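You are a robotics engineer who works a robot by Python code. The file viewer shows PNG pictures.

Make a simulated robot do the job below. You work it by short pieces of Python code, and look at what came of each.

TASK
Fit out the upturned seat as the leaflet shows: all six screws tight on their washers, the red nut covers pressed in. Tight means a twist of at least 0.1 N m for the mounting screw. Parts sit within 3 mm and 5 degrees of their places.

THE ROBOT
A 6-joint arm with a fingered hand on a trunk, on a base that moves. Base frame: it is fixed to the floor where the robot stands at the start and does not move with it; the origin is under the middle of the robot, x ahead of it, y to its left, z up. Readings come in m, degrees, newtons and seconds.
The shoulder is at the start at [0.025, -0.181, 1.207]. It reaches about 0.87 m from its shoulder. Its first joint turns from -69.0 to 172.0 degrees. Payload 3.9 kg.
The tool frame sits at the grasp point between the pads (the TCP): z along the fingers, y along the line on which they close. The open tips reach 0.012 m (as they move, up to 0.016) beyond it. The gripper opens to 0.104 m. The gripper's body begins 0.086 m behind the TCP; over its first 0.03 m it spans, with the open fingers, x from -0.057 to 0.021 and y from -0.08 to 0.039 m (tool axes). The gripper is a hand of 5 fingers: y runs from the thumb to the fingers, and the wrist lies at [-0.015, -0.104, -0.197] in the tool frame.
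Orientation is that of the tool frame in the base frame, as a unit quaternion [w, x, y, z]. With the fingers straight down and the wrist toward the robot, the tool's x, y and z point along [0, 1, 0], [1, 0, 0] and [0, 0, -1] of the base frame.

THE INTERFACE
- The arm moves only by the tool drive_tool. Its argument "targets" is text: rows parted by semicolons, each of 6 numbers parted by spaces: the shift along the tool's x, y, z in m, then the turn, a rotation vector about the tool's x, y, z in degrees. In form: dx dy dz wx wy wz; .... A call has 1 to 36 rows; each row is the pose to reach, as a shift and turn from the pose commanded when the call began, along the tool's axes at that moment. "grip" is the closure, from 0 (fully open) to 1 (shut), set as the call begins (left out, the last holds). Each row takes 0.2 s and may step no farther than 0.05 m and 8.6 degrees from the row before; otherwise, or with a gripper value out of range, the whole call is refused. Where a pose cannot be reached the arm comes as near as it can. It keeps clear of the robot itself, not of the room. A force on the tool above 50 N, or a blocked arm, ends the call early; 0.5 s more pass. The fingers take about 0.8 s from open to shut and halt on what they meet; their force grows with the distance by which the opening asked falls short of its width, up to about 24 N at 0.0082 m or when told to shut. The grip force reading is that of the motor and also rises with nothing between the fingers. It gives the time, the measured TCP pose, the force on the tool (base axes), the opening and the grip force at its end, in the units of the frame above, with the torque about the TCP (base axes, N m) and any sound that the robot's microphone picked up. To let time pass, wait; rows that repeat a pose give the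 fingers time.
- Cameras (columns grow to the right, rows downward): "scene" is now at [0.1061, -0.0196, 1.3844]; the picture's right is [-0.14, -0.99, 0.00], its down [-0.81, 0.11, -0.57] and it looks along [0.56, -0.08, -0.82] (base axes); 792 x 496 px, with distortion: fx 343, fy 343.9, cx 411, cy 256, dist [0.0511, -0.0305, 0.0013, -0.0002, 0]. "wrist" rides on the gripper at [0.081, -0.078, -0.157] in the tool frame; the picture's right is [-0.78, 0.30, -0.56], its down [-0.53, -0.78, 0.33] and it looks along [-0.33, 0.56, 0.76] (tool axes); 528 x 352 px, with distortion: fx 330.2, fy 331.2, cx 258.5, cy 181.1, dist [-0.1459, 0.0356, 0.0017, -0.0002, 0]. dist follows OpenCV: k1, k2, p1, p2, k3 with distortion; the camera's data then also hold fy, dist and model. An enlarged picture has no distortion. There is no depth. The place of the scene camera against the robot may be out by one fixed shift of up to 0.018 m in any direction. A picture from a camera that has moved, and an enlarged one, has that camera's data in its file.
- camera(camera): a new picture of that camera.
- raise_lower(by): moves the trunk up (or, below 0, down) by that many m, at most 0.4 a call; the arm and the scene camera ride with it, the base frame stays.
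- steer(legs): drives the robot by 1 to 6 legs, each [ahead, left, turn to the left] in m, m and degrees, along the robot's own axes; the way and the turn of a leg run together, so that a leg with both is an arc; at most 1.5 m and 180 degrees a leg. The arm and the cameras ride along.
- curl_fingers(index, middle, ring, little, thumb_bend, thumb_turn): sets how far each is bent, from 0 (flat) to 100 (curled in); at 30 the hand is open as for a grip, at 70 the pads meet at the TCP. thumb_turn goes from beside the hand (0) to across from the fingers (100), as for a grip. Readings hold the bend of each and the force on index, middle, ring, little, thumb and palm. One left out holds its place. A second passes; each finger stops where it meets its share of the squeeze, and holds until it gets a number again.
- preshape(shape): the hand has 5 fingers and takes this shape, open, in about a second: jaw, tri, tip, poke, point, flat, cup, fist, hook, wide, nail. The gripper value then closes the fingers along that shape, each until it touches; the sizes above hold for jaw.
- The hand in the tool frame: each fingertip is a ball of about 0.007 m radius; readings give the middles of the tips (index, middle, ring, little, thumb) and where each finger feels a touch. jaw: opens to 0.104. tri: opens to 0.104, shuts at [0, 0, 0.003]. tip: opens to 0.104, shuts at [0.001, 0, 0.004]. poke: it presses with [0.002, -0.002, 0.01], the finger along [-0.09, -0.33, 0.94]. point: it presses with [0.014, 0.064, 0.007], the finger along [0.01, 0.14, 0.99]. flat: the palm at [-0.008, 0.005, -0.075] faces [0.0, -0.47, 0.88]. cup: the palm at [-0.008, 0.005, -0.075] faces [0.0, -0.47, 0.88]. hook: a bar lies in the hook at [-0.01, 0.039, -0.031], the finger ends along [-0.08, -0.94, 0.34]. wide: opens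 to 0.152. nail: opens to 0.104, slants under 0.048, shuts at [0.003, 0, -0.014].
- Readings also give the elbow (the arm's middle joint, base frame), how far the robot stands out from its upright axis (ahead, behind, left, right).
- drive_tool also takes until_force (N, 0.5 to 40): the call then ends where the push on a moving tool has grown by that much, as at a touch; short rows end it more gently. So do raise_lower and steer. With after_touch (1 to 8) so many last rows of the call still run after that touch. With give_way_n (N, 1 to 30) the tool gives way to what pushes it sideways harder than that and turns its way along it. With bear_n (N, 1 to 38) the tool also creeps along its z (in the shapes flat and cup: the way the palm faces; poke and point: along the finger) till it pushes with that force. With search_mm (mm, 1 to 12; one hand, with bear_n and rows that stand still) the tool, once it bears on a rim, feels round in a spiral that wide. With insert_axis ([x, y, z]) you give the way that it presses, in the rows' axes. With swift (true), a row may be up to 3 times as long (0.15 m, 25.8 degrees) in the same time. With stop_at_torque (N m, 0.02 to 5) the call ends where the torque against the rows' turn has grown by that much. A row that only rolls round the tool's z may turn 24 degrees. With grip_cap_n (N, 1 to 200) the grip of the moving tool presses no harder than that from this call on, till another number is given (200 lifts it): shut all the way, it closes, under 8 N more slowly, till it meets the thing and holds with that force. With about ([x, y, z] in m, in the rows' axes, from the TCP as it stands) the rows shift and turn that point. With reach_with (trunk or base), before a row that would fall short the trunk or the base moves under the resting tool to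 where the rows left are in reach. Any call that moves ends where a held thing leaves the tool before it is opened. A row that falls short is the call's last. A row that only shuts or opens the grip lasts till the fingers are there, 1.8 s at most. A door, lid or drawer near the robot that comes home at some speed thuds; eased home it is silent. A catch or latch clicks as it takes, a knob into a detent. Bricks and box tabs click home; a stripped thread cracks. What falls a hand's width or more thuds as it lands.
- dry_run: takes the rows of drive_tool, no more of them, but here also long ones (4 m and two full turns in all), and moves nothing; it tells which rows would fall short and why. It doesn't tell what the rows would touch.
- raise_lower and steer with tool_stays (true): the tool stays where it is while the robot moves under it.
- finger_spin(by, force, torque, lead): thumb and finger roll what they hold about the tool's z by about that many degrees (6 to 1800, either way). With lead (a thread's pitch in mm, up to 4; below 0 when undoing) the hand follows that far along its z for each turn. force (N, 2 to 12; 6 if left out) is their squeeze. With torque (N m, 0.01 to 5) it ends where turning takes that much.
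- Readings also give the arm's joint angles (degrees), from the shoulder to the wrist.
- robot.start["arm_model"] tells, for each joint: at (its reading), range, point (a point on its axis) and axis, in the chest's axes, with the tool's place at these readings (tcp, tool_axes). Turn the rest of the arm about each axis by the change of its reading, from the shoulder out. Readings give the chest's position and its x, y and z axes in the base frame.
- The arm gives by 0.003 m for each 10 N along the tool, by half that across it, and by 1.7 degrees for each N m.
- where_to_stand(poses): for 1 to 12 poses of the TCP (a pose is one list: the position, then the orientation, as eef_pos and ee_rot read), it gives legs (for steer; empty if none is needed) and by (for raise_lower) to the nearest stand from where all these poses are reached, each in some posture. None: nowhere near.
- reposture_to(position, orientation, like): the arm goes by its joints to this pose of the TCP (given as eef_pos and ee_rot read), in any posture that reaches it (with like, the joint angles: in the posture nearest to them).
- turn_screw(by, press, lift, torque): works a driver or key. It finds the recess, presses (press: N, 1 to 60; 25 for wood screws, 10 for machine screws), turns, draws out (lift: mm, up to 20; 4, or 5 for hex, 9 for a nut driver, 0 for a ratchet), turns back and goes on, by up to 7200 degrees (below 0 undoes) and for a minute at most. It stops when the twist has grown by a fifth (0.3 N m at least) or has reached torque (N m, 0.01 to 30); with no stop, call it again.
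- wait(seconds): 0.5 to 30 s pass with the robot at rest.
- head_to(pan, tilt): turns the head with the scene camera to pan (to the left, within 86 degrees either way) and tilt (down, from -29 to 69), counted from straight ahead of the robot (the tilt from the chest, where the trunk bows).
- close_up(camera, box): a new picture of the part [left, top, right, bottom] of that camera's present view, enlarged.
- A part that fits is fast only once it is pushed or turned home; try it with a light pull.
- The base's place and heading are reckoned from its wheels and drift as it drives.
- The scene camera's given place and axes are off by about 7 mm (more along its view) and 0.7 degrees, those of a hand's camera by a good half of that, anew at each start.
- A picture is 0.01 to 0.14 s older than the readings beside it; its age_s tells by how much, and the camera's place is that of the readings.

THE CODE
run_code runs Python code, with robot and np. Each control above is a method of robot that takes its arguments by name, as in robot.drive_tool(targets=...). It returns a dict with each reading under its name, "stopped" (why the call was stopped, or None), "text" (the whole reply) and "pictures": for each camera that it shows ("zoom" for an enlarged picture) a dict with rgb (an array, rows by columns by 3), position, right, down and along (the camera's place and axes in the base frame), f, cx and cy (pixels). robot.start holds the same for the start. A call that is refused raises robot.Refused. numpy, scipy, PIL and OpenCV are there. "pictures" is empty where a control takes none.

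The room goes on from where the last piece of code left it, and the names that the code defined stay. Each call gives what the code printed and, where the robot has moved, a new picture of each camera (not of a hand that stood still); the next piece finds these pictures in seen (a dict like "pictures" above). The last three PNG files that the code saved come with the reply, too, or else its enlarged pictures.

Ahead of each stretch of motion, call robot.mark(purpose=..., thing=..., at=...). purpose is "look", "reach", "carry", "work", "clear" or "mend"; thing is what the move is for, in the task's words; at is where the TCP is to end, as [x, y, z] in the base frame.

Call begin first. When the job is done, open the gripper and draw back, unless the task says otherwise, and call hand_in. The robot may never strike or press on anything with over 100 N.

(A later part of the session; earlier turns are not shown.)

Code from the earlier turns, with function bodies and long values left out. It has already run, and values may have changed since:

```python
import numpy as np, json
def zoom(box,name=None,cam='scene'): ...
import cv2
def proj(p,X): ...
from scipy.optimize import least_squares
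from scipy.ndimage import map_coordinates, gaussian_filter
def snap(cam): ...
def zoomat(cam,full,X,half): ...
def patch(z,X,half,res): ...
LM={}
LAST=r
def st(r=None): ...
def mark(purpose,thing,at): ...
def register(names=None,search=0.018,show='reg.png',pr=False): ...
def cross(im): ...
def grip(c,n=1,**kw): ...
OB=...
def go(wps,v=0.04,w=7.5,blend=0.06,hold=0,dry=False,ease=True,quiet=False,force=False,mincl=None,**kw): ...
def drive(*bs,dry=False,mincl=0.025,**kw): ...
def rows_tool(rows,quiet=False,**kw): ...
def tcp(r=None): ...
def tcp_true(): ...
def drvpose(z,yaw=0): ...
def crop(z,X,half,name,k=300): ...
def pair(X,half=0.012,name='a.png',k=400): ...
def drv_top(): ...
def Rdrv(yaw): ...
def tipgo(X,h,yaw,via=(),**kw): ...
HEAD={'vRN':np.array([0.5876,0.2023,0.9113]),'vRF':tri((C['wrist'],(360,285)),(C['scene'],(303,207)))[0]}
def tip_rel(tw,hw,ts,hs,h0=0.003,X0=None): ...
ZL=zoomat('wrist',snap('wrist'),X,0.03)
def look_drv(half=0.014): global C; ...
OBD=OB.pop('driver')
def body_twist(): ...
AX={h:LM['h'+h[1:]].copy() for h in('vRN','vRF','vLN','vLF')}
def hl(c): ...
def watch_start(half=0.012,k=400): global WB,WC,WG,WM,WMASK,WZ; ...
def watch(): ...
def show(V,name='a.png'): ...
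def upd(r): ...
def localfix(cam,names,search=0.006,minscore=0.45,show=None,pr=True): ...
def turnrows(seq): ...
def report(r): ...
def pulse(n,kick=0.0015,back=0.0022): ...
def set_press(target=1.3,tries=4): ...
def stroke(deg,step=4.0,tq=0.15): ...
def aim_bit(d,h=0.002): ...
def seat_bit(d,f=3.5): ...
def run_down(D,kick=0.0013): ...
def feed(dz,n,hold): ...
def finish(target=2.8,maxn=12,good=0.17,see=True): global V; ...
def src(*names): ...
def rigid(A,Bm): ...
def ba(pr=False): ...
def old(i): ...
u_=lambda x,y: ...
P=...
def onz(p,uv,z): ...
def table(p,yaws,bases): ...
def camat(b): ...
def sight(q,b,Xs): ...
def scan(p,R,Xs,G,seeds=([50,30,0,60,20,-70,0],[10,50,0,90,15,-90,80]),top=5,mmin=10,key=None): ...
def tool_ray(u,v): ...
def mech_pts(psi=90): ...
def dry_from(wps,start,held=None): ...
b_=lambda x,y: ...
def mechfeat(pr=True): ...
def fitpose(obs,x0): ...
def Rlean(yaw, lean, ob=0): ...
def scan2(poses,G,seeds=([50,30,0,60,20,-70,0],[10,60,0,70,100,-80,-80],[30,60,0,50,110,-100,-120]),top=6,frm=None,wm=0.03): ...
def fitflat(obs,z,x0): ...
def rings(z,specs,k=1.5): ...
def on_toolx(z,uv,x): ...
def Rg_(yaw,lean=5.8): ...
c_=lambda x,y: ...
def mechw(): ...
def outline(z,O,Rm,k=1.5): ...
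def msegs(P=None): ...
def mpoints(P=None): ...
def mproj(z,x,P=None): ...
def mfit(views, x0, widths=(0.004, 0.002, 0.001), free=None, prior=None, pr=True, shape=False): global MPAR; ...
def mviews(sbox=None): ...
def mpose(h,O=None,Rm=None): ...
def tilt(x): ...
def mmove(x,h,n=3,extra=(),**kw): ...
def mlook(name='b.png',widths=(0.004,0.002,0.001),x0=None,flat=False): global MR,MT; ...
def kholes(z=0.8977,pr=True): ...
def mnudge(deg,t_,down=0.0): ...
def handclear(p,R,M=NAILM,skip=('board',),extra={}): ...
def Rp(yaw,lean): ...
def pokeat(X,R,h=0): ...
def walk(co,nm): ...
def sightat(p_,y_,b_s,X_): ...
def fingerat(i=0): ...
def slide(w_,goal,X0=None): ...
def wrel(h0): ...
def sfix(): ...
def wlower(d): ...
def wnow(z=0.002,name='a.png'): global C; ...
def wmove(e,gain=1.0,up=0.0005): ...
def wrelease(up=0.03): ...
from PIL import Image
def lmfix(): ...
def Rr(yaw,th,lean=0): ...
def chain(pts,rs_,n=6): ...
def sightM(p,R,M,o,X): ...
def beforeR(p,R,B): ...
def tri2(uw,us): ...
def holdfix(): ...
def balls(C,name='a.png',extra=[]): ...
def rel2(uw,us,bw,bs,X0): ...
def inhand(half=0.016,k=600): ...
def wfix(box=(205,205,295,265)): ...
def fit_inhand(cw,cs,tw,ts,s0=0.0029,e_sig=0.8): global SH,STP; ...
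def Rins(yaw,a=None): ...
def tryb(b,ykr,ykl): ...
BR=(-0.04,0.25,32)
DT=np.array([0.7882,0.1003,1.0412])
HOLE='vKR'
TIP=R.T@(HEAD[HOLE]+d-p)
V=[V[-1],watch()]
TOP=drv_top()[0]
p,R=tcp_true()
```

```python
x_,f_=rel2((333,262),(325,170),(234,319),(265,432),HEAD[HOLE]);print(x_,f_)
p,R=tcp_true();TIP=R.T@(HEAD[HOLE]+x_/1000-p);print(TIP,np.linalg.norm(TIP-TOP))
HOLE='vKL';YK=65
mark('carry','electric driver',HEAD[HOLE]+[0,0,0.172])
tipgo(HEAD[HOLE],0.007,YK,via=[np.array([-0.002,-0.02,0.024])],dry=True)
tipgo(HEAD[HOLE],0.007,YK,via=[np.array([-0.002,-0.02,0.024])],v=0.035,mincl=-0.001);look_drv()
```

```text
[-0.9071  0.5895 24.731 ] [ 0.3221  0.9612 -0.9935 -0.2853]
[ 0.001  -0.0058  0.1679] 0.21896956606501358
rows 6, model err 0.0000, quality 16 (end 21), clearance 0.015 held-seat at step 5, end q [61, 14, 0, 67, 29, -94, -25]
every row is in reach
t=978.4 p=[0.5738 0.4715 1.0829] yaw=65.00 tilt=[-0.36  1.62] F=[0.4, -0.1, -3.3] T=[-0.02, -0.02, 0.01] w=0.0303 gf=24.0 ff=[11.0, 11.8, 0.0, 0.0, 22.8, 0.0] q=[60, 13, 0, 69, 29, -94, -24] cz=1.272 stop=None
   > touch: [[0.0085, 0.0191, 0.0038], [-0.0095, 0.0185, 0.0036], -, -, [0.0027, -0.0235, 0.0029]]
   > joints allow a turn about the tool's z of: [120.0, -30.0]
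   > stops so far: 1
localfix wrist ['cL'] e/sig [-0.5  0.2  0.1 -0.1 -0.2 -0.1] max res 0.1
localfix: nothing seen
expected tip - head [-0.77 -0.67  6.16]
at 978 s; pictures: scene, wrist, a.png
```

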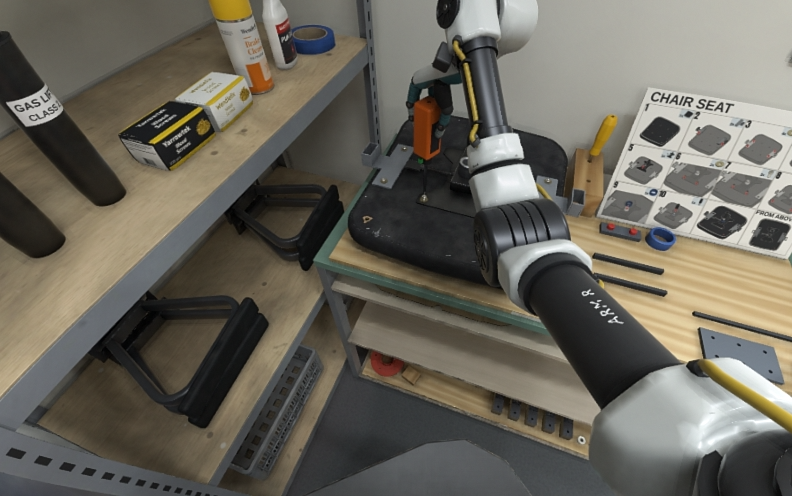

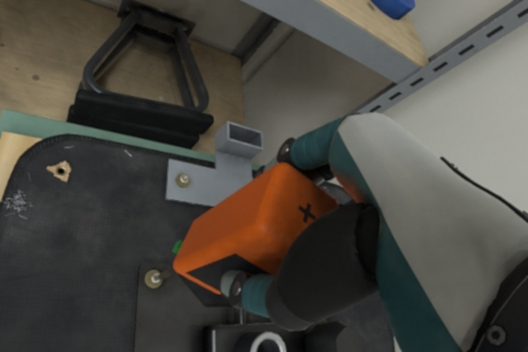

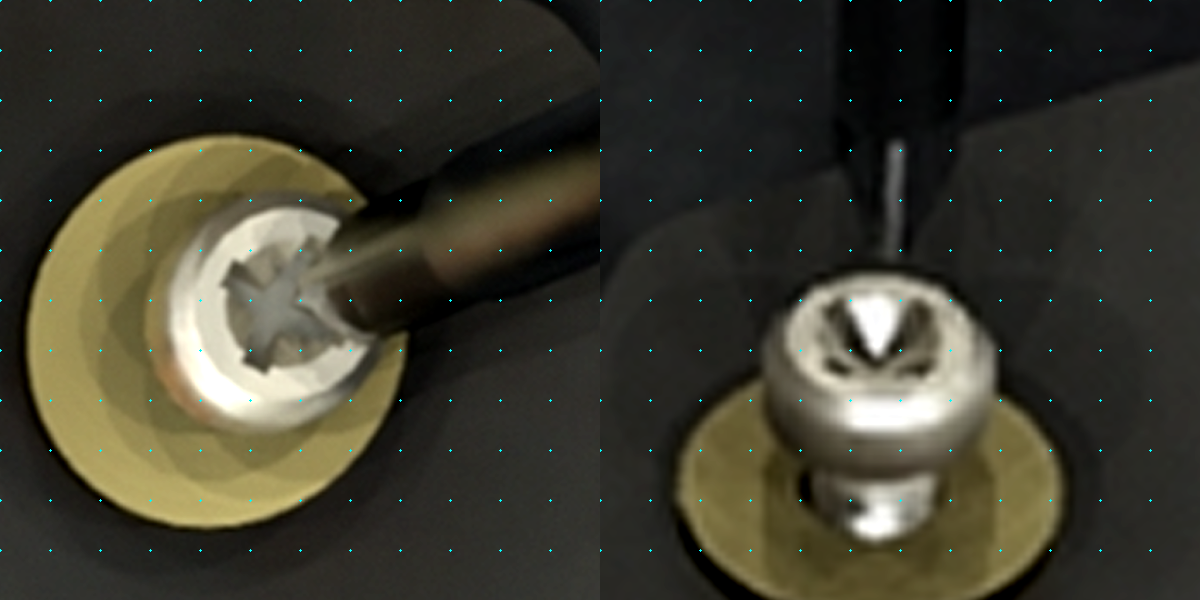

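```python
d=tip_rel((310,292),(289,304),(292,255),(282,335),0.005,X0=HEAD[HOLE])
V=[watch_start()];H0=hl(V[0]);print(H0)
assert np.abs(d[:2]).max()<0.002
mark('work','screw',HEAD[HOLE]+[0,0,0.163])
p,R=tcp_true();TIP=R.T@(HEAD[HOLE]+d-p);print(TIP)
z0=tcp()[0][2];r=seat_bit(d);st(r);print((tcp()[0][2]-z0)*1000,d[2]*1000)
set_press();V.append(watch());print(hl(V[-1])*1000);show(V)
```

```text
tip-hole [-0.59 -0.29  5.36] [ 0.4  0.5 -0.6  0.3  0.5]
washer [-0.62  0.93  0.  ] 0.51
0.008633367667794763
[ 0.001  -0.0054  0.1687]
t=981.4 p=[0.5747 0.4747 1.0741] yaw=65.07 tilt=[-0.47  1.51] F=[0.0, 0.3, -1.8] T=[-0.03, 0.03, 0.0] w=0.0303 gf=23.8 ff=[11.0, 11.9, 0.0, 0.0, 23.4, 0.1] q=[60, 13, 0, 68, 28, -93, -25] cz=1.272 stop=stopped in row 12: the force on the tool changed by as much as was asked; the commanded pose now lies on the row's line, as far along as the tool got
   > touch: [[0.0087, 0.0188, 0.0036], [-0.0087, 0.0182, 0.004], -, -, [0.0006, -0.0229, 0.0027]]
   > joints allow a turn about the tool's z of: [120.0, -30.0]
   > stops so far: 1
   > stopped in row 12: the force on the tool changed by as much as was asked; the commanded pose now lies on the row's line, as far along as the tool got
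t=981.4 p=[0.5747 0.4747 1.0741] yaw=65.07 tilt=[-0.47  1.51] F=[0.0, 0.3, -1.8] T=[-0.03, 0.03, 0.0] w=0.0303 gf=23.8 ff=[11.0, 11.9, 0.0, 0.0, 23.4, 0.1] q=[60, 13, 0, 68, 28, -93, -25] cz=1.272 stop=stopped in row 12: the force on the tool changed by as much as was asked; the commanded pose now lies on the row's line, as far along as the tool got
   > touch: [[0.0087, 0.0188, 0.0036], [-0.0087, 0.0182, 0.004], -, -, [0.0006, -0.0229, 0.0027]]
   > joints allow a turn about the tool's z of: [120.0, -30.0]
   > stops so far: 1
   > stopped in row 12: the force on the tool changed by as much as was asked; the commanded pose now lies on the row's line, as far along as the tool got
-8.879601769279377 5.364803763741029
  press: 1.19 mm -> [-0.27, -0.26, 0.52]
  press: 0.30 mm -> [-0.15, -0.24, 2.0]
  press: -0.27 mm -> [-0.27, -0.16, 2.01]
  press: -0.27 mm -> [0.39, -0.23, 1.11]
8.504074430490205
at 985 s; pictures: scene, wrist, a.png
```

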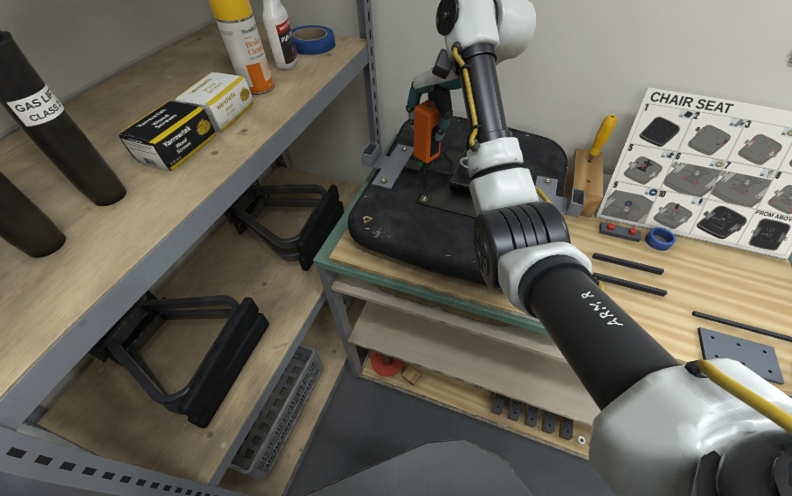

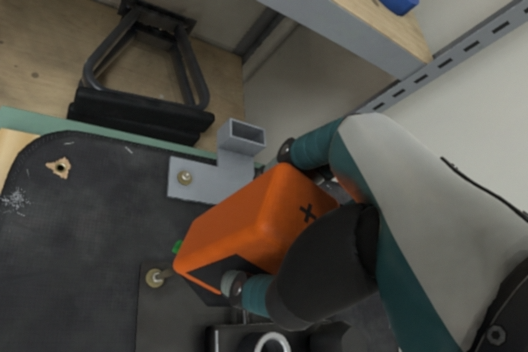

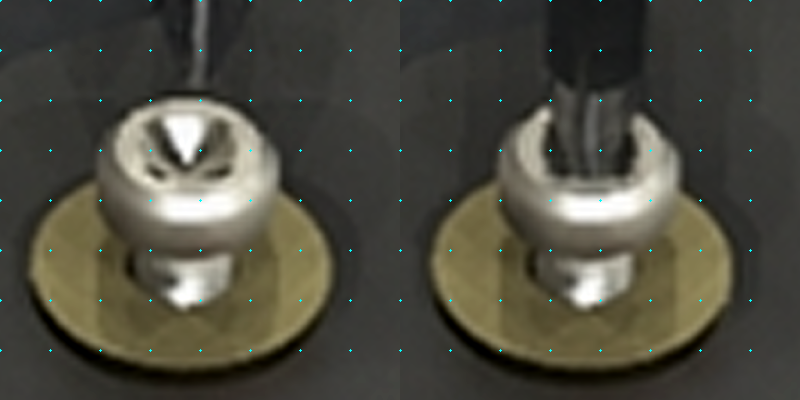

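```python
V.append(run_down(0.0042));V=[V[-1]];finish(maxn=4);show(V);print(LAST.get('touch'),LAST['finger forces'],body_twist())
```

```text
t 992.2 yaw 63.5 z 1.0711 mean None F [-0.2, -0.2, 4.1] T [-0.06, 0.01, 0.02] head 6.41 
left 2.67
t 994.4 dz -0.09 mean [0.11, 0.0, 3.05] T [0.01, 0.01, -0.01] left 2.03
t 996.6 dz 0.39 mean [0.21, 0.19, 2.33] T [0.0, 0.01, 0.01] left 1.38
t 999.5 dz 0.71 mean [-0.02, 0.49, 1.88] T [0.04, -0.02, 0.0] left 0.97
t 1000.8 dz 0.92 mean [0.43, -0.01, 3.73] T [0.0, 0.01, 0.06] left 0.76
[[0.0073, 0.0193, 0.0043], [-0.0085, 0.0195, 0.0035], None, None, [0.0005, -0.0231, 0.0027]] [11.7, 12.5, 0.1, 0.1, 24.3, 0.0] (np.float64(-1.8), array([4. , 0.4]))
at 1002 s; pictures: scene, wrist, a.png
```

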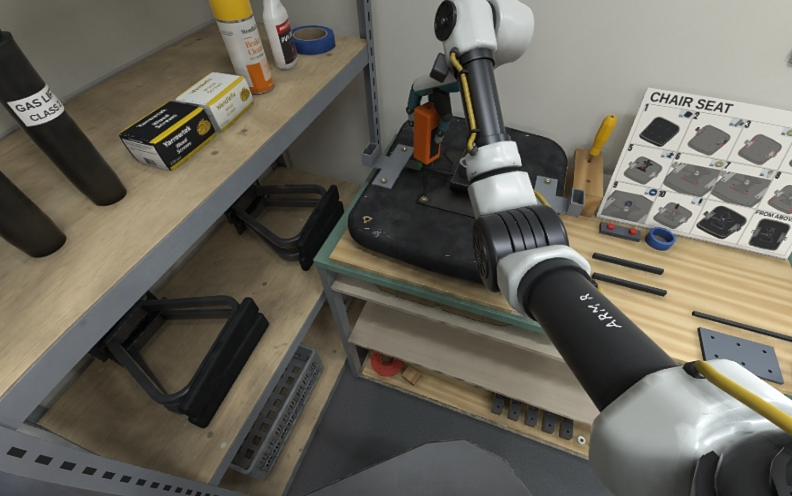

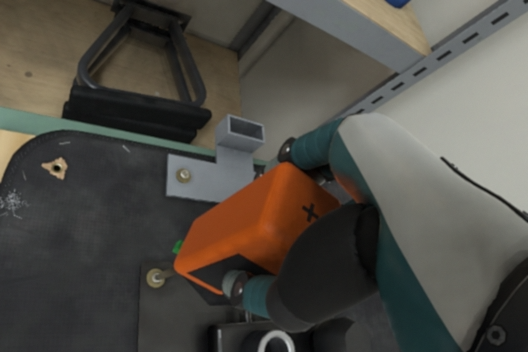

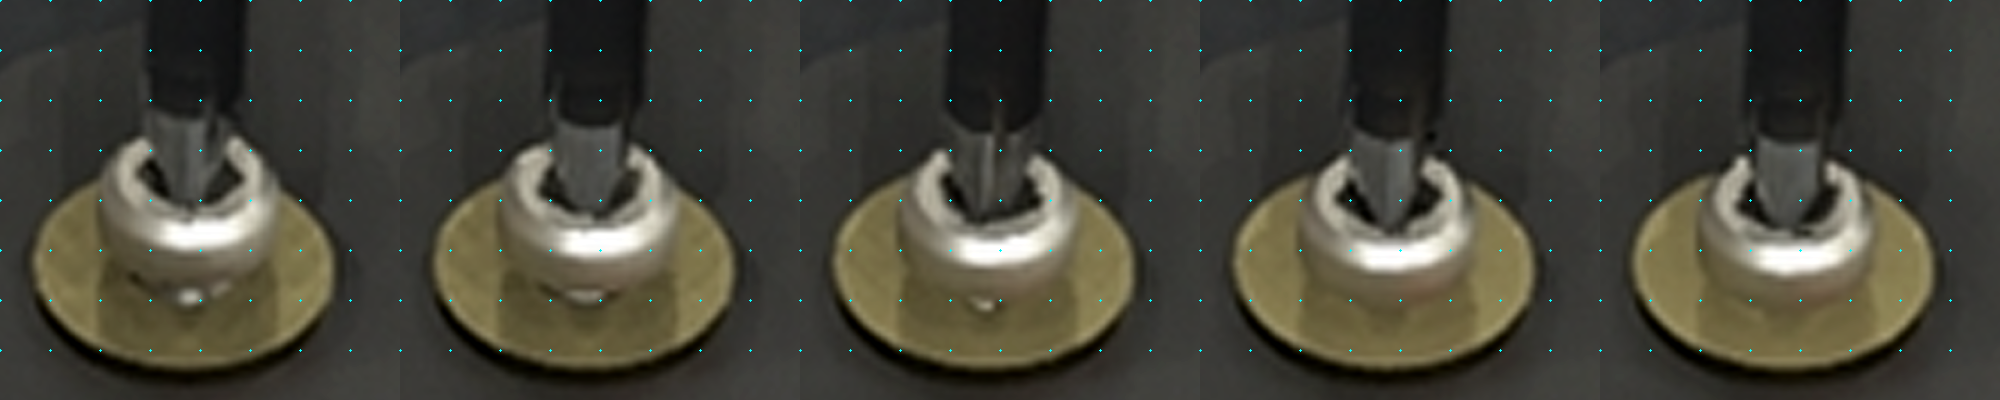

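```python
V=[V[-1]];finish(maxn=5);show(V);print(LAST.get('touch'),LAST['finger forces'],body_twist())
```

```text
t 1005.6 dz -0.06 mean [-0.2, 0.17, -0.34] T [0.0, 0.0, 0.08] left -0.12
t 1006.9 dz 1.10 mean [-0.08, 0.09, 0.15] T [-0.03, -0.02, 0.09] left -0.13
t 1008.2 dz 1.10 mean [0.02, -0.47, 3.75] T [-0.06, 0.04, 0.16] left -0.18
t 1010.1 dz -0.43 mean [-0.17, -0.31, 2.57] T [-0.02, 0.06, 0.13] left -0.21
t 1011.4 dz 0.10 mean [0.14, -0.33, 2.66] T [-0.05, 0.01, 0.22] left -0.21
[[0.0095, 0.0193, 0.0045], [-0.009, 0.0186, 0.0032], None, None, [0.0035, -0.0229, 0.0035]] [11.4, 11.0, 0.1, 0.0, 22.7, 0.0] (np.float64(-2.9), array([5.5, 0.2]))
at 1011 s; pictures: scene, wrist
```

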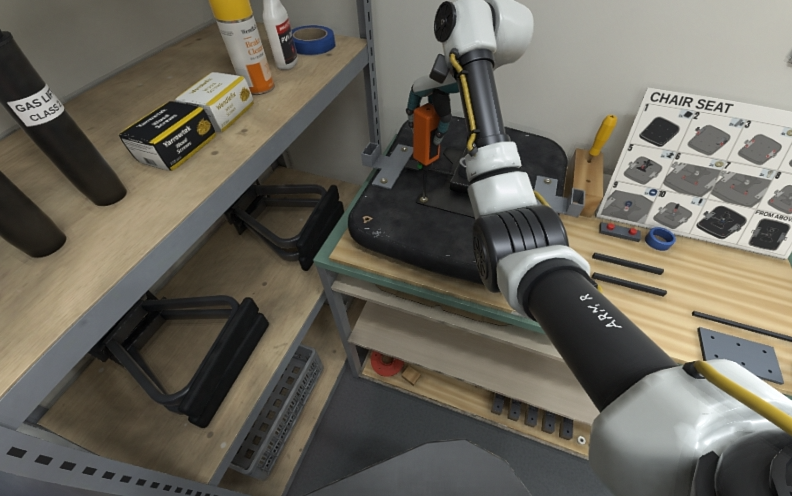

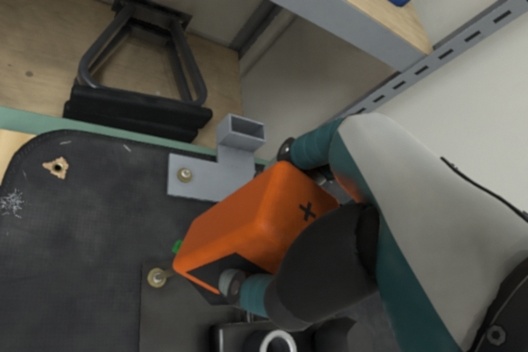

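```python
mark('clear','screw',HEAD[HOLE]+[0,0,0.19])
r=rows_tool(turnrows([(-0.3,-0.0012),(-1.5,-0.002),(-3,-0.0026),(-3.5,-0.004),(-3.5,-0.007),(-3.5,-0.012),(-3.5,-0.02),(-3.5,-0.03)]))
V=V[-3:]+[watch()];show(V,'b.png');TOP=drv_top()[0];print(TOP,body_twist(),hl(V[-1])*1000)
HEAD['vKL']=np.r_[AX['vKL'][:2],0.8992+0.0046]
lmfix();p,R=tcp_true();C=pair(HEAD[HOLE]+[0,0,0.012],0.02,'a.png',600);print((p+R@TIP-HEAD[HOLE])*1000)
```

```text
t=1013.7 p=[0.5741 0.4735 1.0961] yaw=66.92 tilt=[-0.77  1.42] F=[-0.4, -0.2, -3.3] T=[0.04, -0.01, -0.01] w=0.0306 gf=23.9 ff=[11.8, 11.2, 0.0, 0.1, 23.0, 0.0] q=[63, 14, 0, 67, 30, -96, -26] cz=1.272 stop=None
   > touch: [[0.0098, 0.018, 0.0039], [-0.0089, 0.018, 0.0034], -, -, [0.0038, -0.0229, 0.0029]]
   > joints allow a turn about the tool's z of: [120.0, -30.0]
   > stops so far: 1
[ 0.0069 -0.0004 -0.0509] (np.float64(-5.3), array([ 6.9, -0.4])) 3.5230290954293215
localfix wrist ['cL'] e/sig [-0.5 -1.  -0.4  0.4 -0.2 -0.1] max res 0.1
localfix: nothing seen
[ 0.2792  0.8292 23.8201]
at 1014 s; pictures: scene, wrist, b.png, a.png
```

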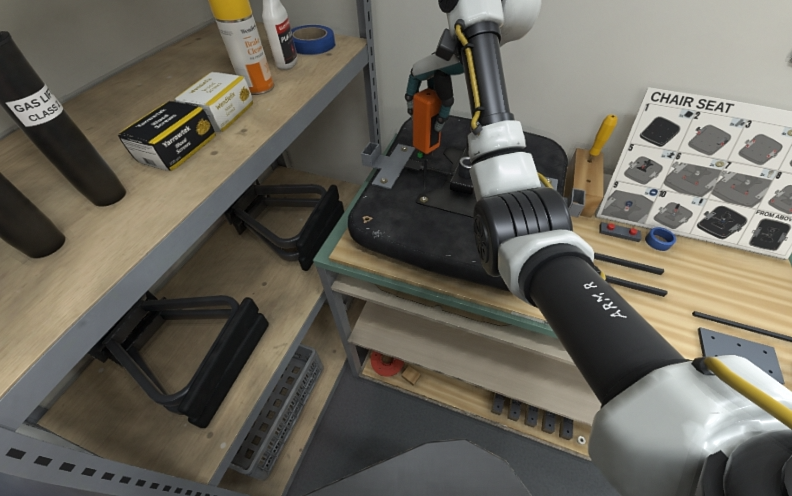

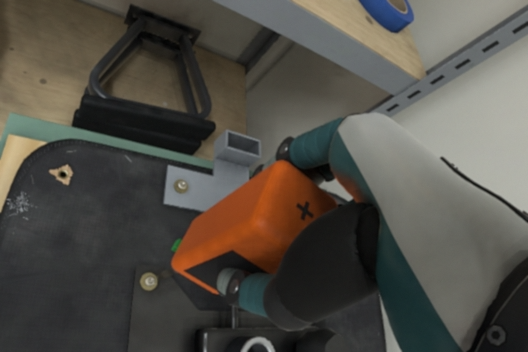

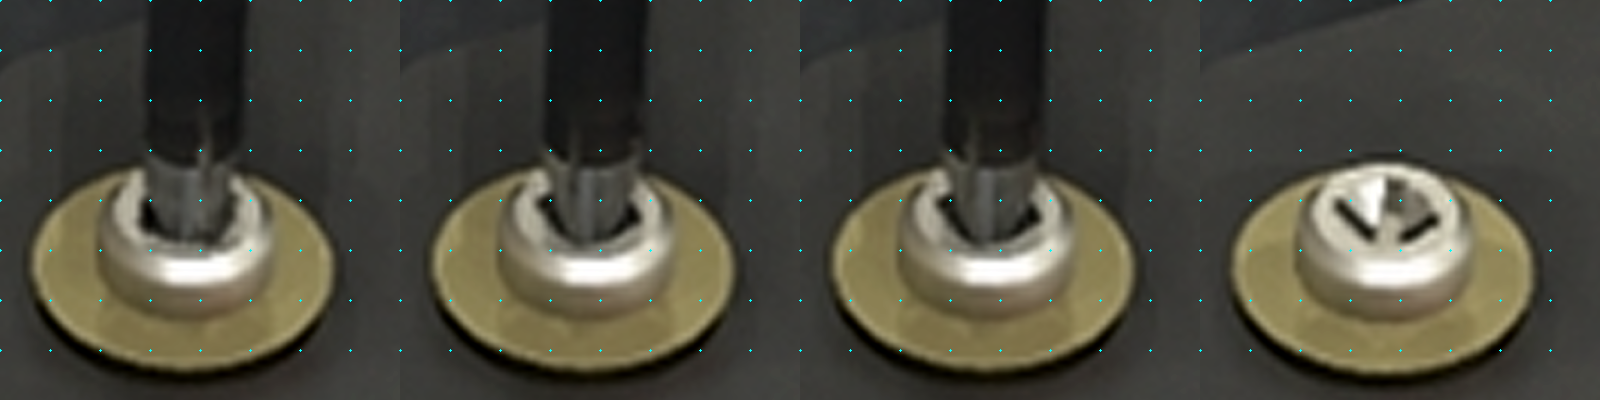

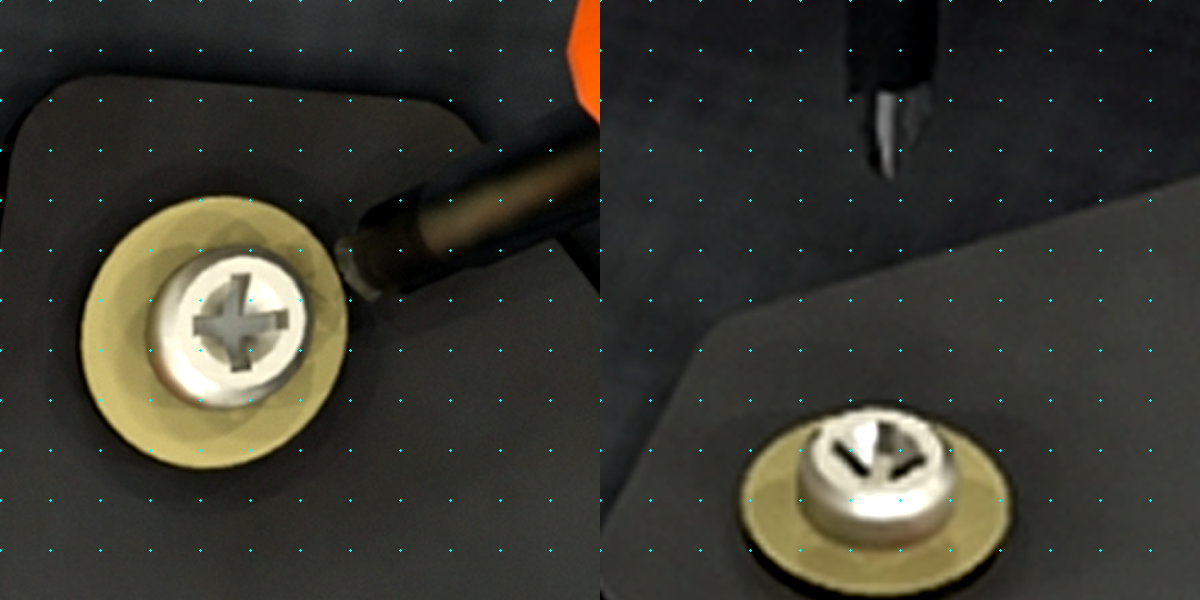

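```python
x_,f_=rel2((343,266),(288,178),(242,321),(280,450),HEAD[HOLE]);print(x_,f_)
p,R=tcp_true();TIP=R.T@(HEAD[HOLE]+x_/1000-p);print(TIP,np.linalg.norm(TIP-TOP))
mark('carry','electric driver',drvpose(0.9895))
Rd=Rdrv(3);pb,Rb=beforeR(LM['dh']+[-0.012,0.004,0.072]-Rd@TIP,Rd,BR);print(pb)
wps=[(np.array([0.59,0.38,1.13]),Rdrv(45)),(pb,Rb)]
Q=go(wps,dry=True);go(wps)
drive(BR,mincl=0.015);register(show=None);ba(pr=False)
localfix('scene',['cR','cL','dh'],0.003,0.5)
tipgo(LM['dh'],0.01,3,dry=True)
```

```text
[-0.5627  0.4249 24.1041] [ 0.1004  0.5709 -0.5998 -0.0879]
[ 0.0016 -0.0061  0.1684] 0.21947839243772094
[0.7065 0.2287 1.1251]
rows 10, model err 0.0000, quality 16 (end 26), clearance 0.032 held-seat at step 0, end q [65, 33, 0, 56, 13, -84, 7]
every row is in reach
t=1016.2 p=[0.7078 0.2277 1.1248] yaw=9.89 tilt=[1.37 1.68] F=[-0.5, 0.8, -2.3] T=[0.0, 0.01, -0.02] w=0.0306 gf=23.8 ff=[10.6, 12.5, 0.1, 0.0, 23.1, 0.1] q=[65, 33, 0, 57, 12, -85, 8] cz=1.273 stop=None
   > touch: [[0.0101, 0.0176, 0.0039], [-0.0093, 0.0197, 0.0044], -, -, [0.0006, -0.0236, 0.0036]]
   > joints allow a turn about the tool's z of: [60.0, -40.0]
   > stops so far: 1
sweep clearance 0.054 held-leaflet at step 19, base max x -0.040, tcp x max 0.776 end [0.776 0.099 1.125] yaw 3 | base [-0.0403  0.2508 32.1442]
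t=1018.0 p=[0.7742 0.0961 1.1255] yaw=2.74 tilt=[1.6  1.67] F=[-0.4, 0.4, -3.2] T=[0.01, 0.0, 0.03] w=0.0313 gf=23.6 ff=[11.8, 11.4, 0.1, 0.0, 23.1, 0.0] q=[65, 33, 0, 58, 12, -85, 8] cz=1.272 stop=None
   > touch: [[0.0094, 0.0198, 0.0039], [-0.0095, 0.0178, 0.0033], -, -, [0.0028, -0.0229, 0.0033]]
   > stops so far: 1
registered on 2/2: shift at base [ 1.2 -1.3] mm, turn 0.12 deg, rms 0.11 mm; out: []
localfix scene ['cR', 'cL', 'dh'] e/sig [ 0.2  0.5  0.2  0.9 -0.4 -0.5] max res 0.6
rows 4, model err 0.0001, quality 24 (end 24), clearance 0.007 held-block at step 3, end q [61, 33, 0, 51, 14, -75, 8]
every row is in reach
at 1018 s; pictures: scene, wrist, 5264_zoom.png, 5265_zoom.png, 5266_zoom.png
```

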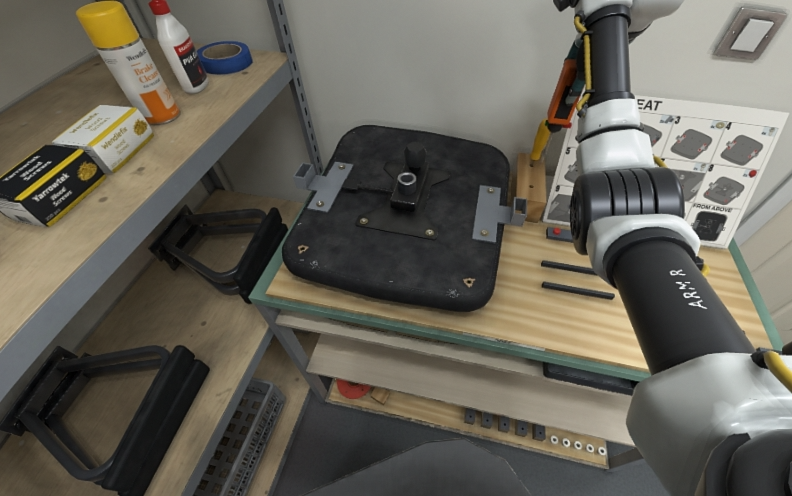

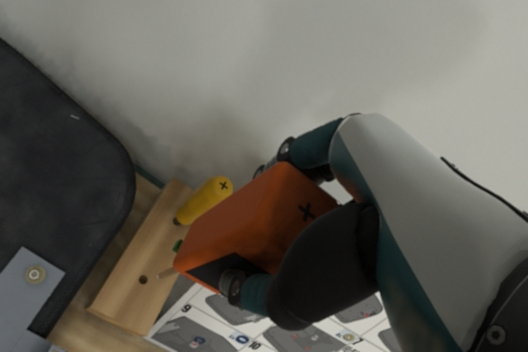

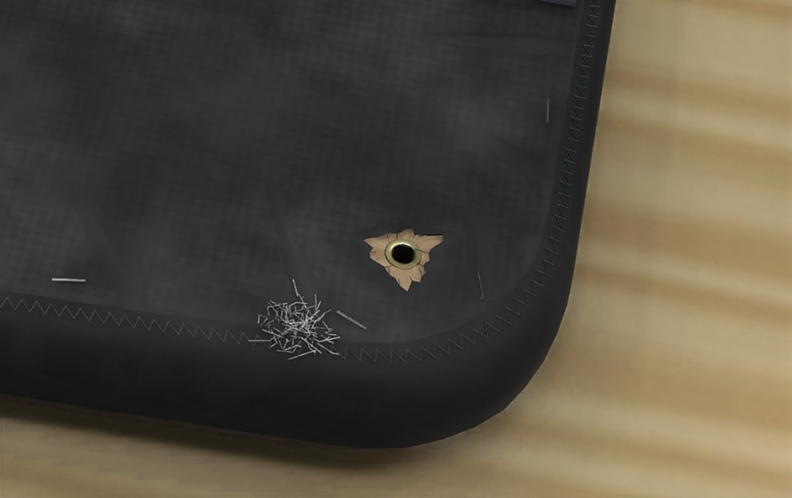

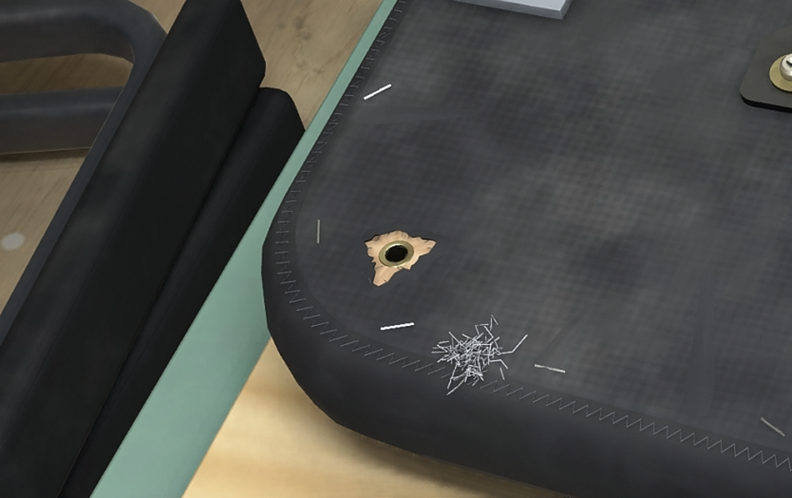

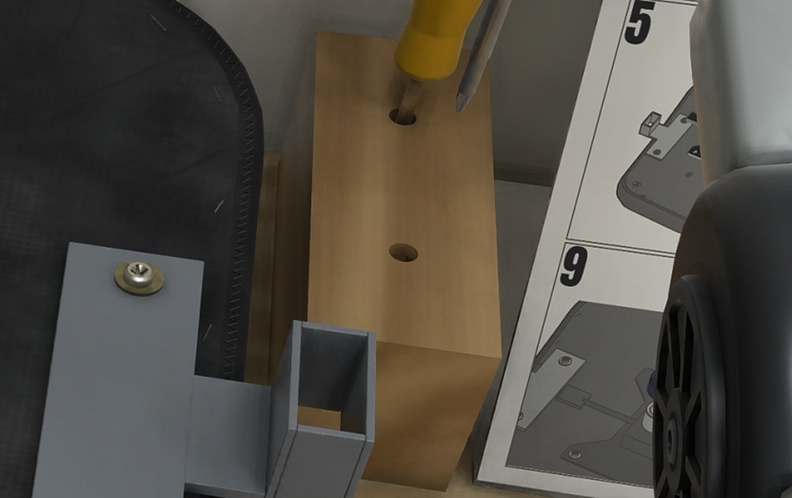

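```python
localfix('wrist',['dh'])
tipgo(LM['dh'],0.01,3,v=0.03,mincl=0.0)
localfix('scene',['cR','cL','dh'],0.003,0.5);localfix('wrist',['dh'])
p,R=tcp_true();print('expected tip - hole',((p+R@TIP-LM['dh'])*1000).round(2));C=pair(LM['dh']+[0,0,0.005],0.014,'a.png',600)
```

```text
localfix wrist ['dh'] e/sig [-0.5 -1.   0.   0.3 -0.2  0.1] max res 0.1
t=1019.2 p=[0.786  0.0961 1.0616] yaw=2.98 tilt=[1.51 1.75] F=[0.1, 0.5, -3.1] T=[-0.02, 0.0, 0.01] w=0.0313 gf=24.2 ff=[11.5, 12.1, 0.0, 0.1, 23.9, 0.1] q=[60, 32, 0, 53, 14, -76, 8] cz=1.272 stop=None
   > touch: [[0.0084, 0.0196, 0.0041], [-0.0085, 0.0188, 0.0037], -, -, [0.0022, -0.0231, 0.0027]]
   > joints allow a turn about the tool's z of: [50.0, -30.0]
   > stops so far: 1
localfix scene ['cR', 'cL', 'dh'] e/sig [ 0.1  0.3  0.5 -0.7  0.2  0.1] max res 0.2
localfix wrist ['dh'] e/sig [-0.1 -0.7  0.1  0.3 -0.   0.1] max res 0.1
expected tip - hole [0.43 1.24 8.7 ]
at 1019 s; pictures: scene, wrist, a.png
```

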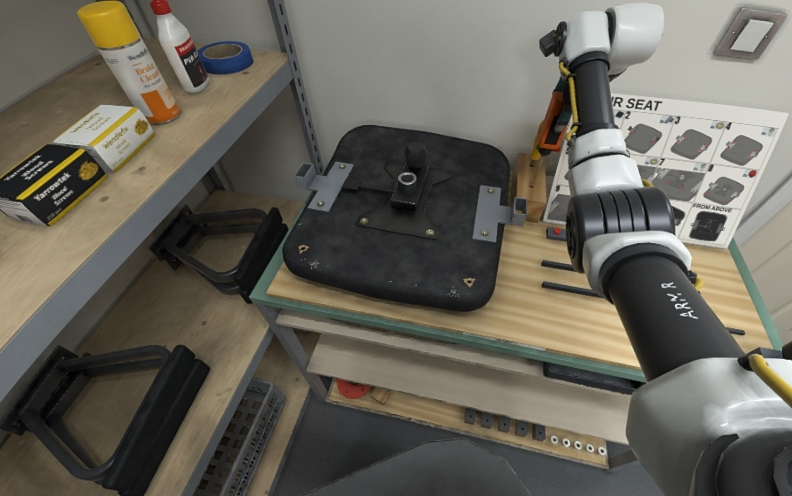

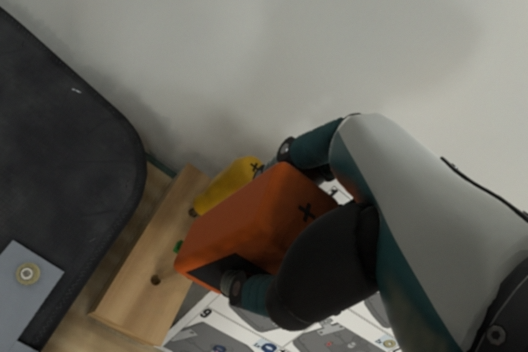

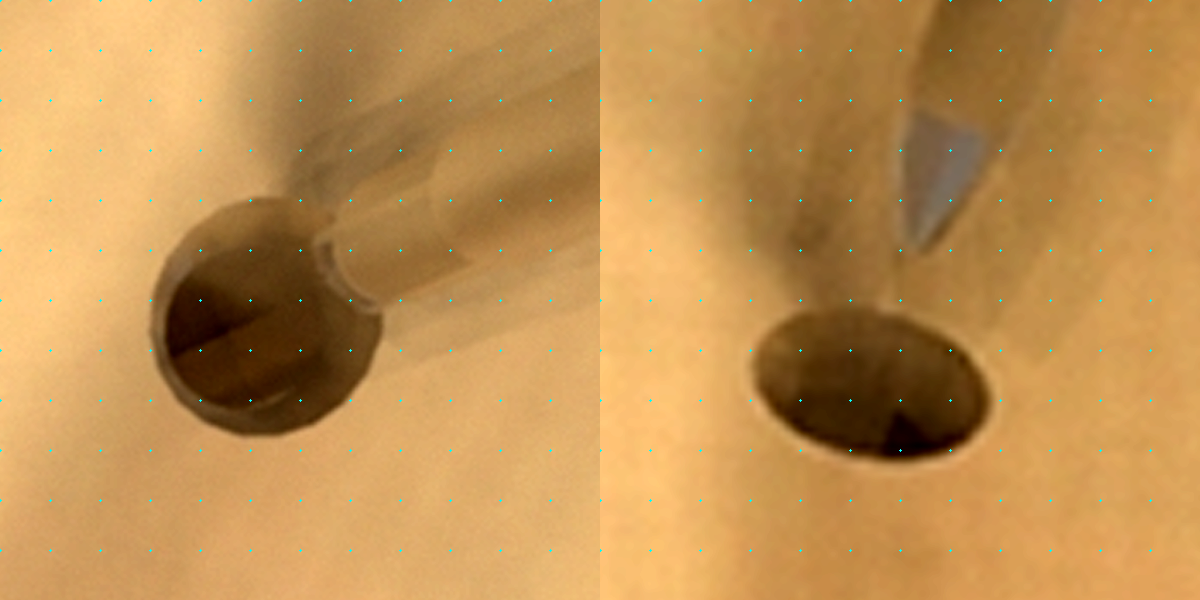

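```python
d=tip_rel((328,272),(267,316),(317,250),(272,385),0.0085,X0=LM['dh'])
p,R=tcp();dz=0.9872-p[2]
rows=[R.T@np.r_[-d[:2]*min(1,(k+1)/1.5),dz*f] for k,f in enumerate([0.04,0.14,0.3,0.5,0.7,0.86,0.95,1.0])]
r=rows_tool(rows,until_force=3.0)
```

```text
tip-hole [0.92 0.   7.6 ] [-0.2  0.4  0.1 -0.8 -1.3]
t=1023.1 p=[0.7865 0.094  0.9893] yaw=2.96 tilt=[1.57 1.69] F=[-0.2, 0.2, -1.7] T=[0.03, 0.02, 0.01] w=0.0316 gf=24.0 ff=[11.5, 12.0, 0.0, 0.0, 23.7, 0.1] q=[54, 32, 0, 50, 15, -68, 9] cz=1.272 stop=stopped in row 8: the force on the tool changed by as much as was asked; the commanded pose now lies on the row's line, as far along as the tool got
   > touch: [[0.0089, 0.0199, 0.0042], [-0.0101, 0.0182, 0.0019], -, -, [0.0013, -0.0234, 0.0037]]
   > joints allow a turn about the tool's z of: [50.0, -30.0]
   > stops so far: 1
   > stopped in row 8: the force on the tool changed by as much as was asked; the commanded pose now lies on the row's line, as far along as the tool got
at 1023 s; pictures: scene, wrist
```

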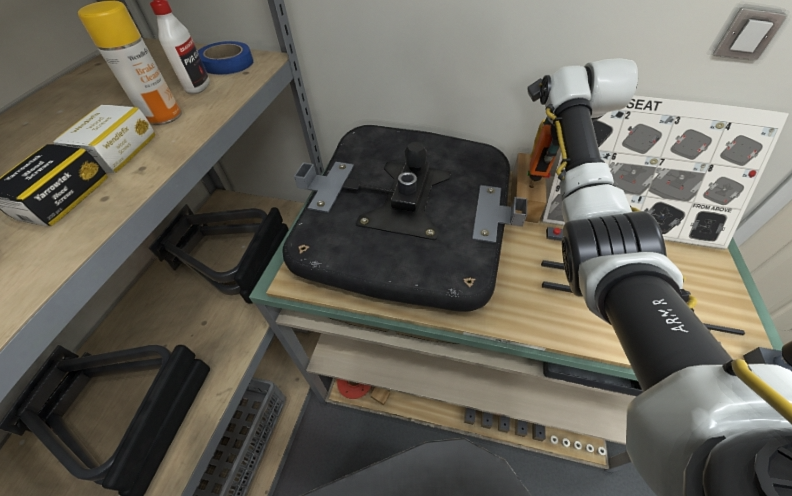

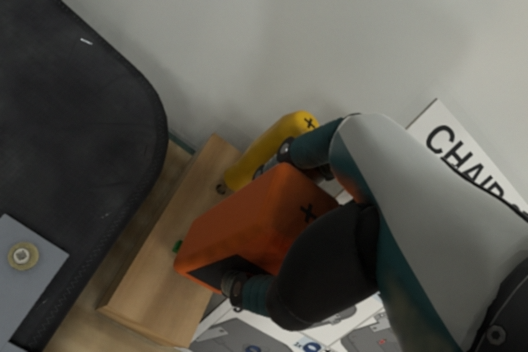

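```python
mark('clear','electric driver',[0.786,0.094,1.078])
r=grip(0.36);p,R=tcp();HELD=[]
go([(p+[0,0,0.089],R)],v=0.035,mincl=-0.01);OB['driver']=OBD
z=zoomat('wrist',snap('wrist'),DT,0.025);im,n=patch(z,DT,0.025,0.0001);Image.fromarray(cross(im)).save('a.png')
print(list(P.keys()))
```

```text
t=1024.7 p=[0.7864 0.0942 0.989 ] yaw=2.96 tilt=[1.65 1.66] F=[-0.2, -0.7, 0.2] T=[-0.05, -0.01, 0.0] w=0.0679 gf=0.1 ff=[0.0, 0.0, 0.1, 0.1, 0.0, 0.0] q=[54, 32, 0, 50, 15, -67, 9] cz=1.272 stop=None
   > mean force: [-0.03, -0.19, -0.42]
   > joints allow a turn about the tool's z of: [50.0, -30.0]
   > stops so far: 1
   tips [[0.0082, 0.0409, 0.0038], [-0.0088, 0.04, 0.0046], [-0.025, -0.0071, -0.0554], [-0.0363, -0.0086, -0.0617], [-0.0004, -0.0416, 0.0027]]
t=1026.0 p=[0.7862 0.093  1.079 ] yaw=2.83 tilt=[1.55 1.73] F=[0.1, 0.3, -0.1] T=[0.04, -0.01, 0.0] w=0.0679 gf=0.1 ff=[0.0, 0.1, 0.1, 0.0, 0.0, 0.0] q=[62, 33, 0, 53, 13, -78, 8] cz=1.272 stop=None
   > joints allow a turn about the tool's z of: [50.0, -30.0]
   > stops so far: 1
['hubtop', 'box near -y top', 'box far -y top', 'kN', 'kF', 'waistN', 'waistF', 'wingN in', 'wingN out', 'lever root', 'lever end', 'paddle', 'ring']
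at 1026 s; pictures: scene, wrist, a.png
```

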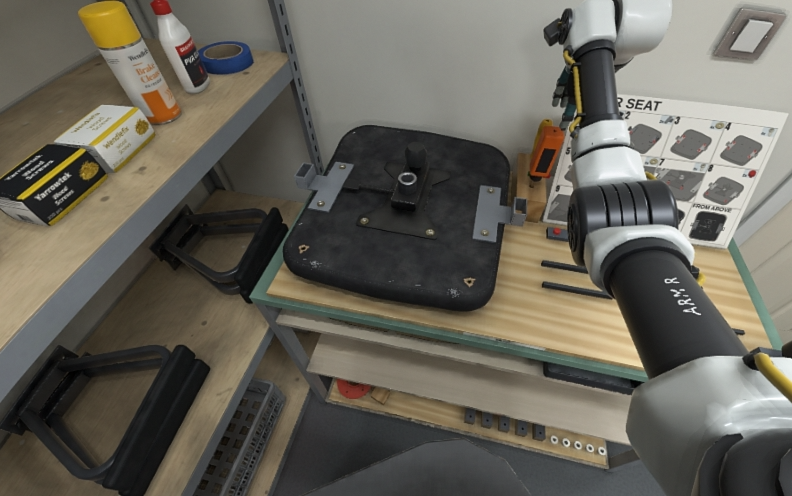

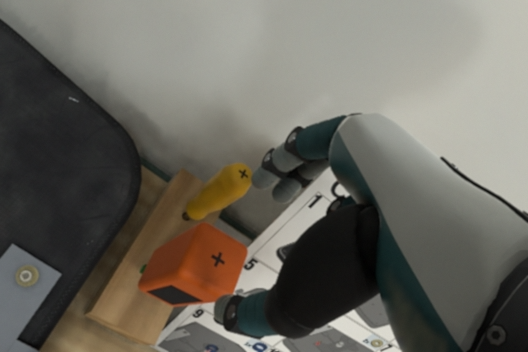

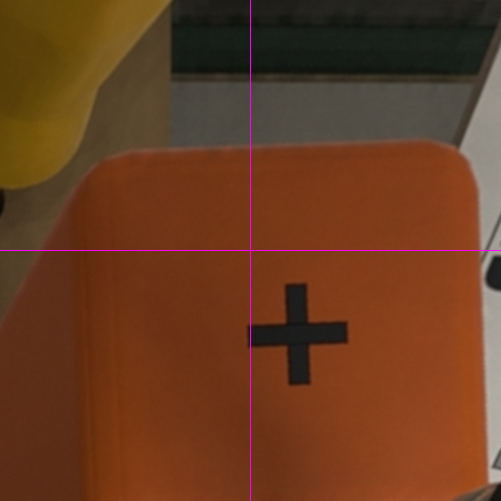

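```python
OB['driver']=((0.755,0.072,0.8),(0.81,0.127,1.042))
zoom([680,150,792,220],'a.png');zoom([500,200,610,269],'b.png')
Image.fromarray(ZL['rgb']).save('c.png')
```

```text
at 1026 s; pictures: a.png, b.png, c.png
```

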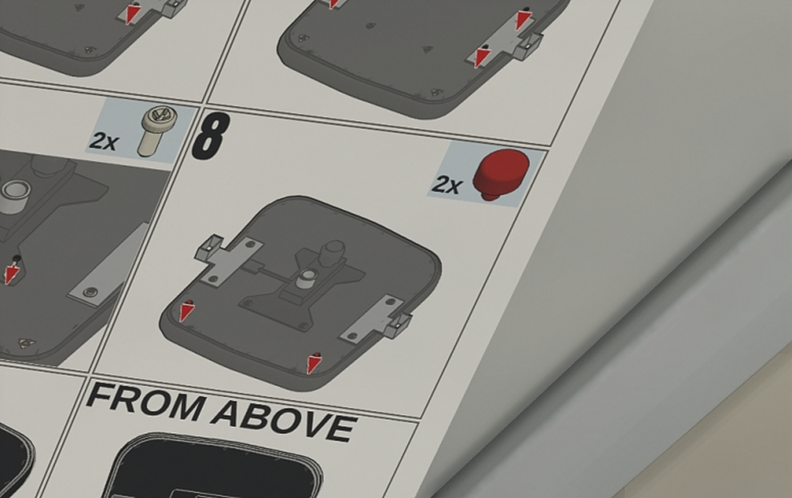

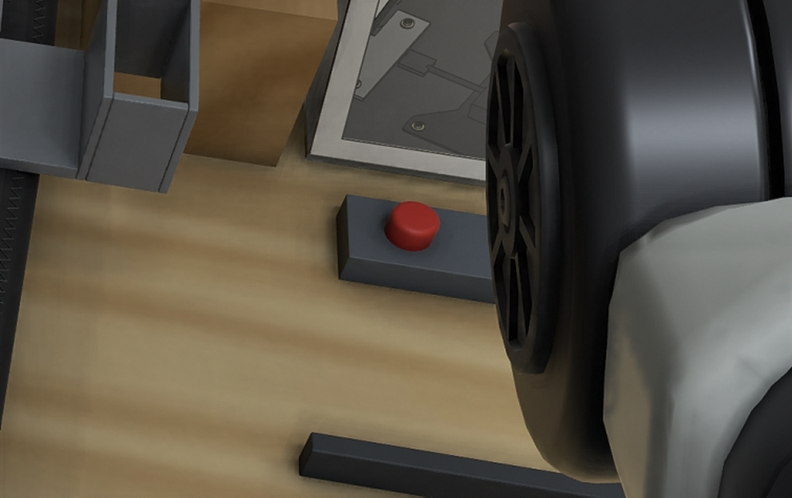

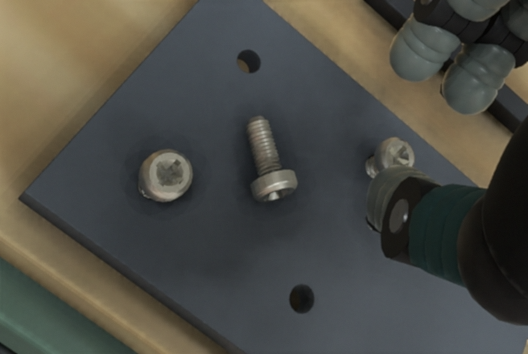

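```python
localfix('scene',['cR','cL'],0.003,0.5)
def redmask(im):
    f=im.astype(float);return (f[...,0]-0.5*(f[...,1]+f[...,2]))/(f.sum(2)/3+10)
def cylsil(c,X,r,h,b=0.0007):
    a=np.linspace(0,2*np.pi,72,endpoint=False);ci=np.c_[np.cos(a),np.sin(a),0*a]
    Pp=np.vstack([X+(r-b)*ci+[0,0,h],X+r*ci+[0,0,h-b],X+r*ci]);return cv2.convexHull(proj(c,Pp).astype(np.float32))[:,0]
def redcont(c,thr=None):
    m=gaussian_filter(redmask(c['rgb']),1.5);k=c['rgb'].shape[0]//2;thr=0.55*np.percentile(m,97) if thr is None else thr
    cs_,_=cv2.findContours((m>thr).astype(np.uint8),cv2.RETR_EXTERNAL,cv2.CHAIN_APPROX_NONE);return max(cs_,key=cv2.contourArea)[:,0].astype(float)
def rawcrop(cam,X,half,k=500):
    z=zoomat(cam,snap(cam),X,half);c=crop(z,X,half,None,k);u=proj(z,X)[0];a=c['f']/z['f'];M=np.array([[a,0,k/2-a*u[0]],[0,a,k/2-a*u[1]]])
    c['rgb']=cv2.warpAffine(np.ascontiguousarray(z['rgb']),M,(k,k),flags=cv2.INTER_CUBIC);return c
def sdist(H,pts): return np.array([cv2.pointPolygonTest(H.reshape(-1,1,2),(float(u),float(v)),True) for u,v in pts])
c=rawcrop('scene',LM['r1']-[0,0,0.004],0.014);ct=redcont(c)[::6]
s=least_squares(lambda x:sdist(cylsil(c,np.r_[x[:2]/1000,0.8275],x[2]/1000,x[3]/1000),ct),[696,27.7,7,8],diff_step=None,x_scale=1,jac='3-point',loss='soft_l1') if False else None
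from scipy.optimize import minimize
def fitcyl(c,ct,x0,z):
    f=lambda x:np.sqrt(1+sdist(cylsil(c,np.r_[x[:2]/1000,z],x[2]/1000,x[3]/1000),ct)**2).mean()
    return minimize(f,x0,method='Nelder-Mead',options=dict(initial_simplex=np.vstack([x0,x0+np.eye(4)]),xatol=0.01,fatol=1e-4))
s=fitcyl(c,ct,np.array([696,27.7,7,8.]),0.8275);print(s.x,s.fun)
im=c['rgb'].copy()
for q in cylsil(c,np.r_[s.x[:2]/1000,0.8275],s.x[2]/1000,s.x[3]/1000): cv2.circle(im,(int(q[0]),int(q[1])),1,(0,255,0),-1)
Image.fromarray(im).save('a.png')
```

```text
localfix scene ['cR', 'cL'] e/sig [ 0.2  0.5  0.4 -0.5  0.1  0.2] max res 0.3
[695.4265  26.9629   7.5827   8.8049] 1.611626540419952
at 1026 s; pictures: a.png
```

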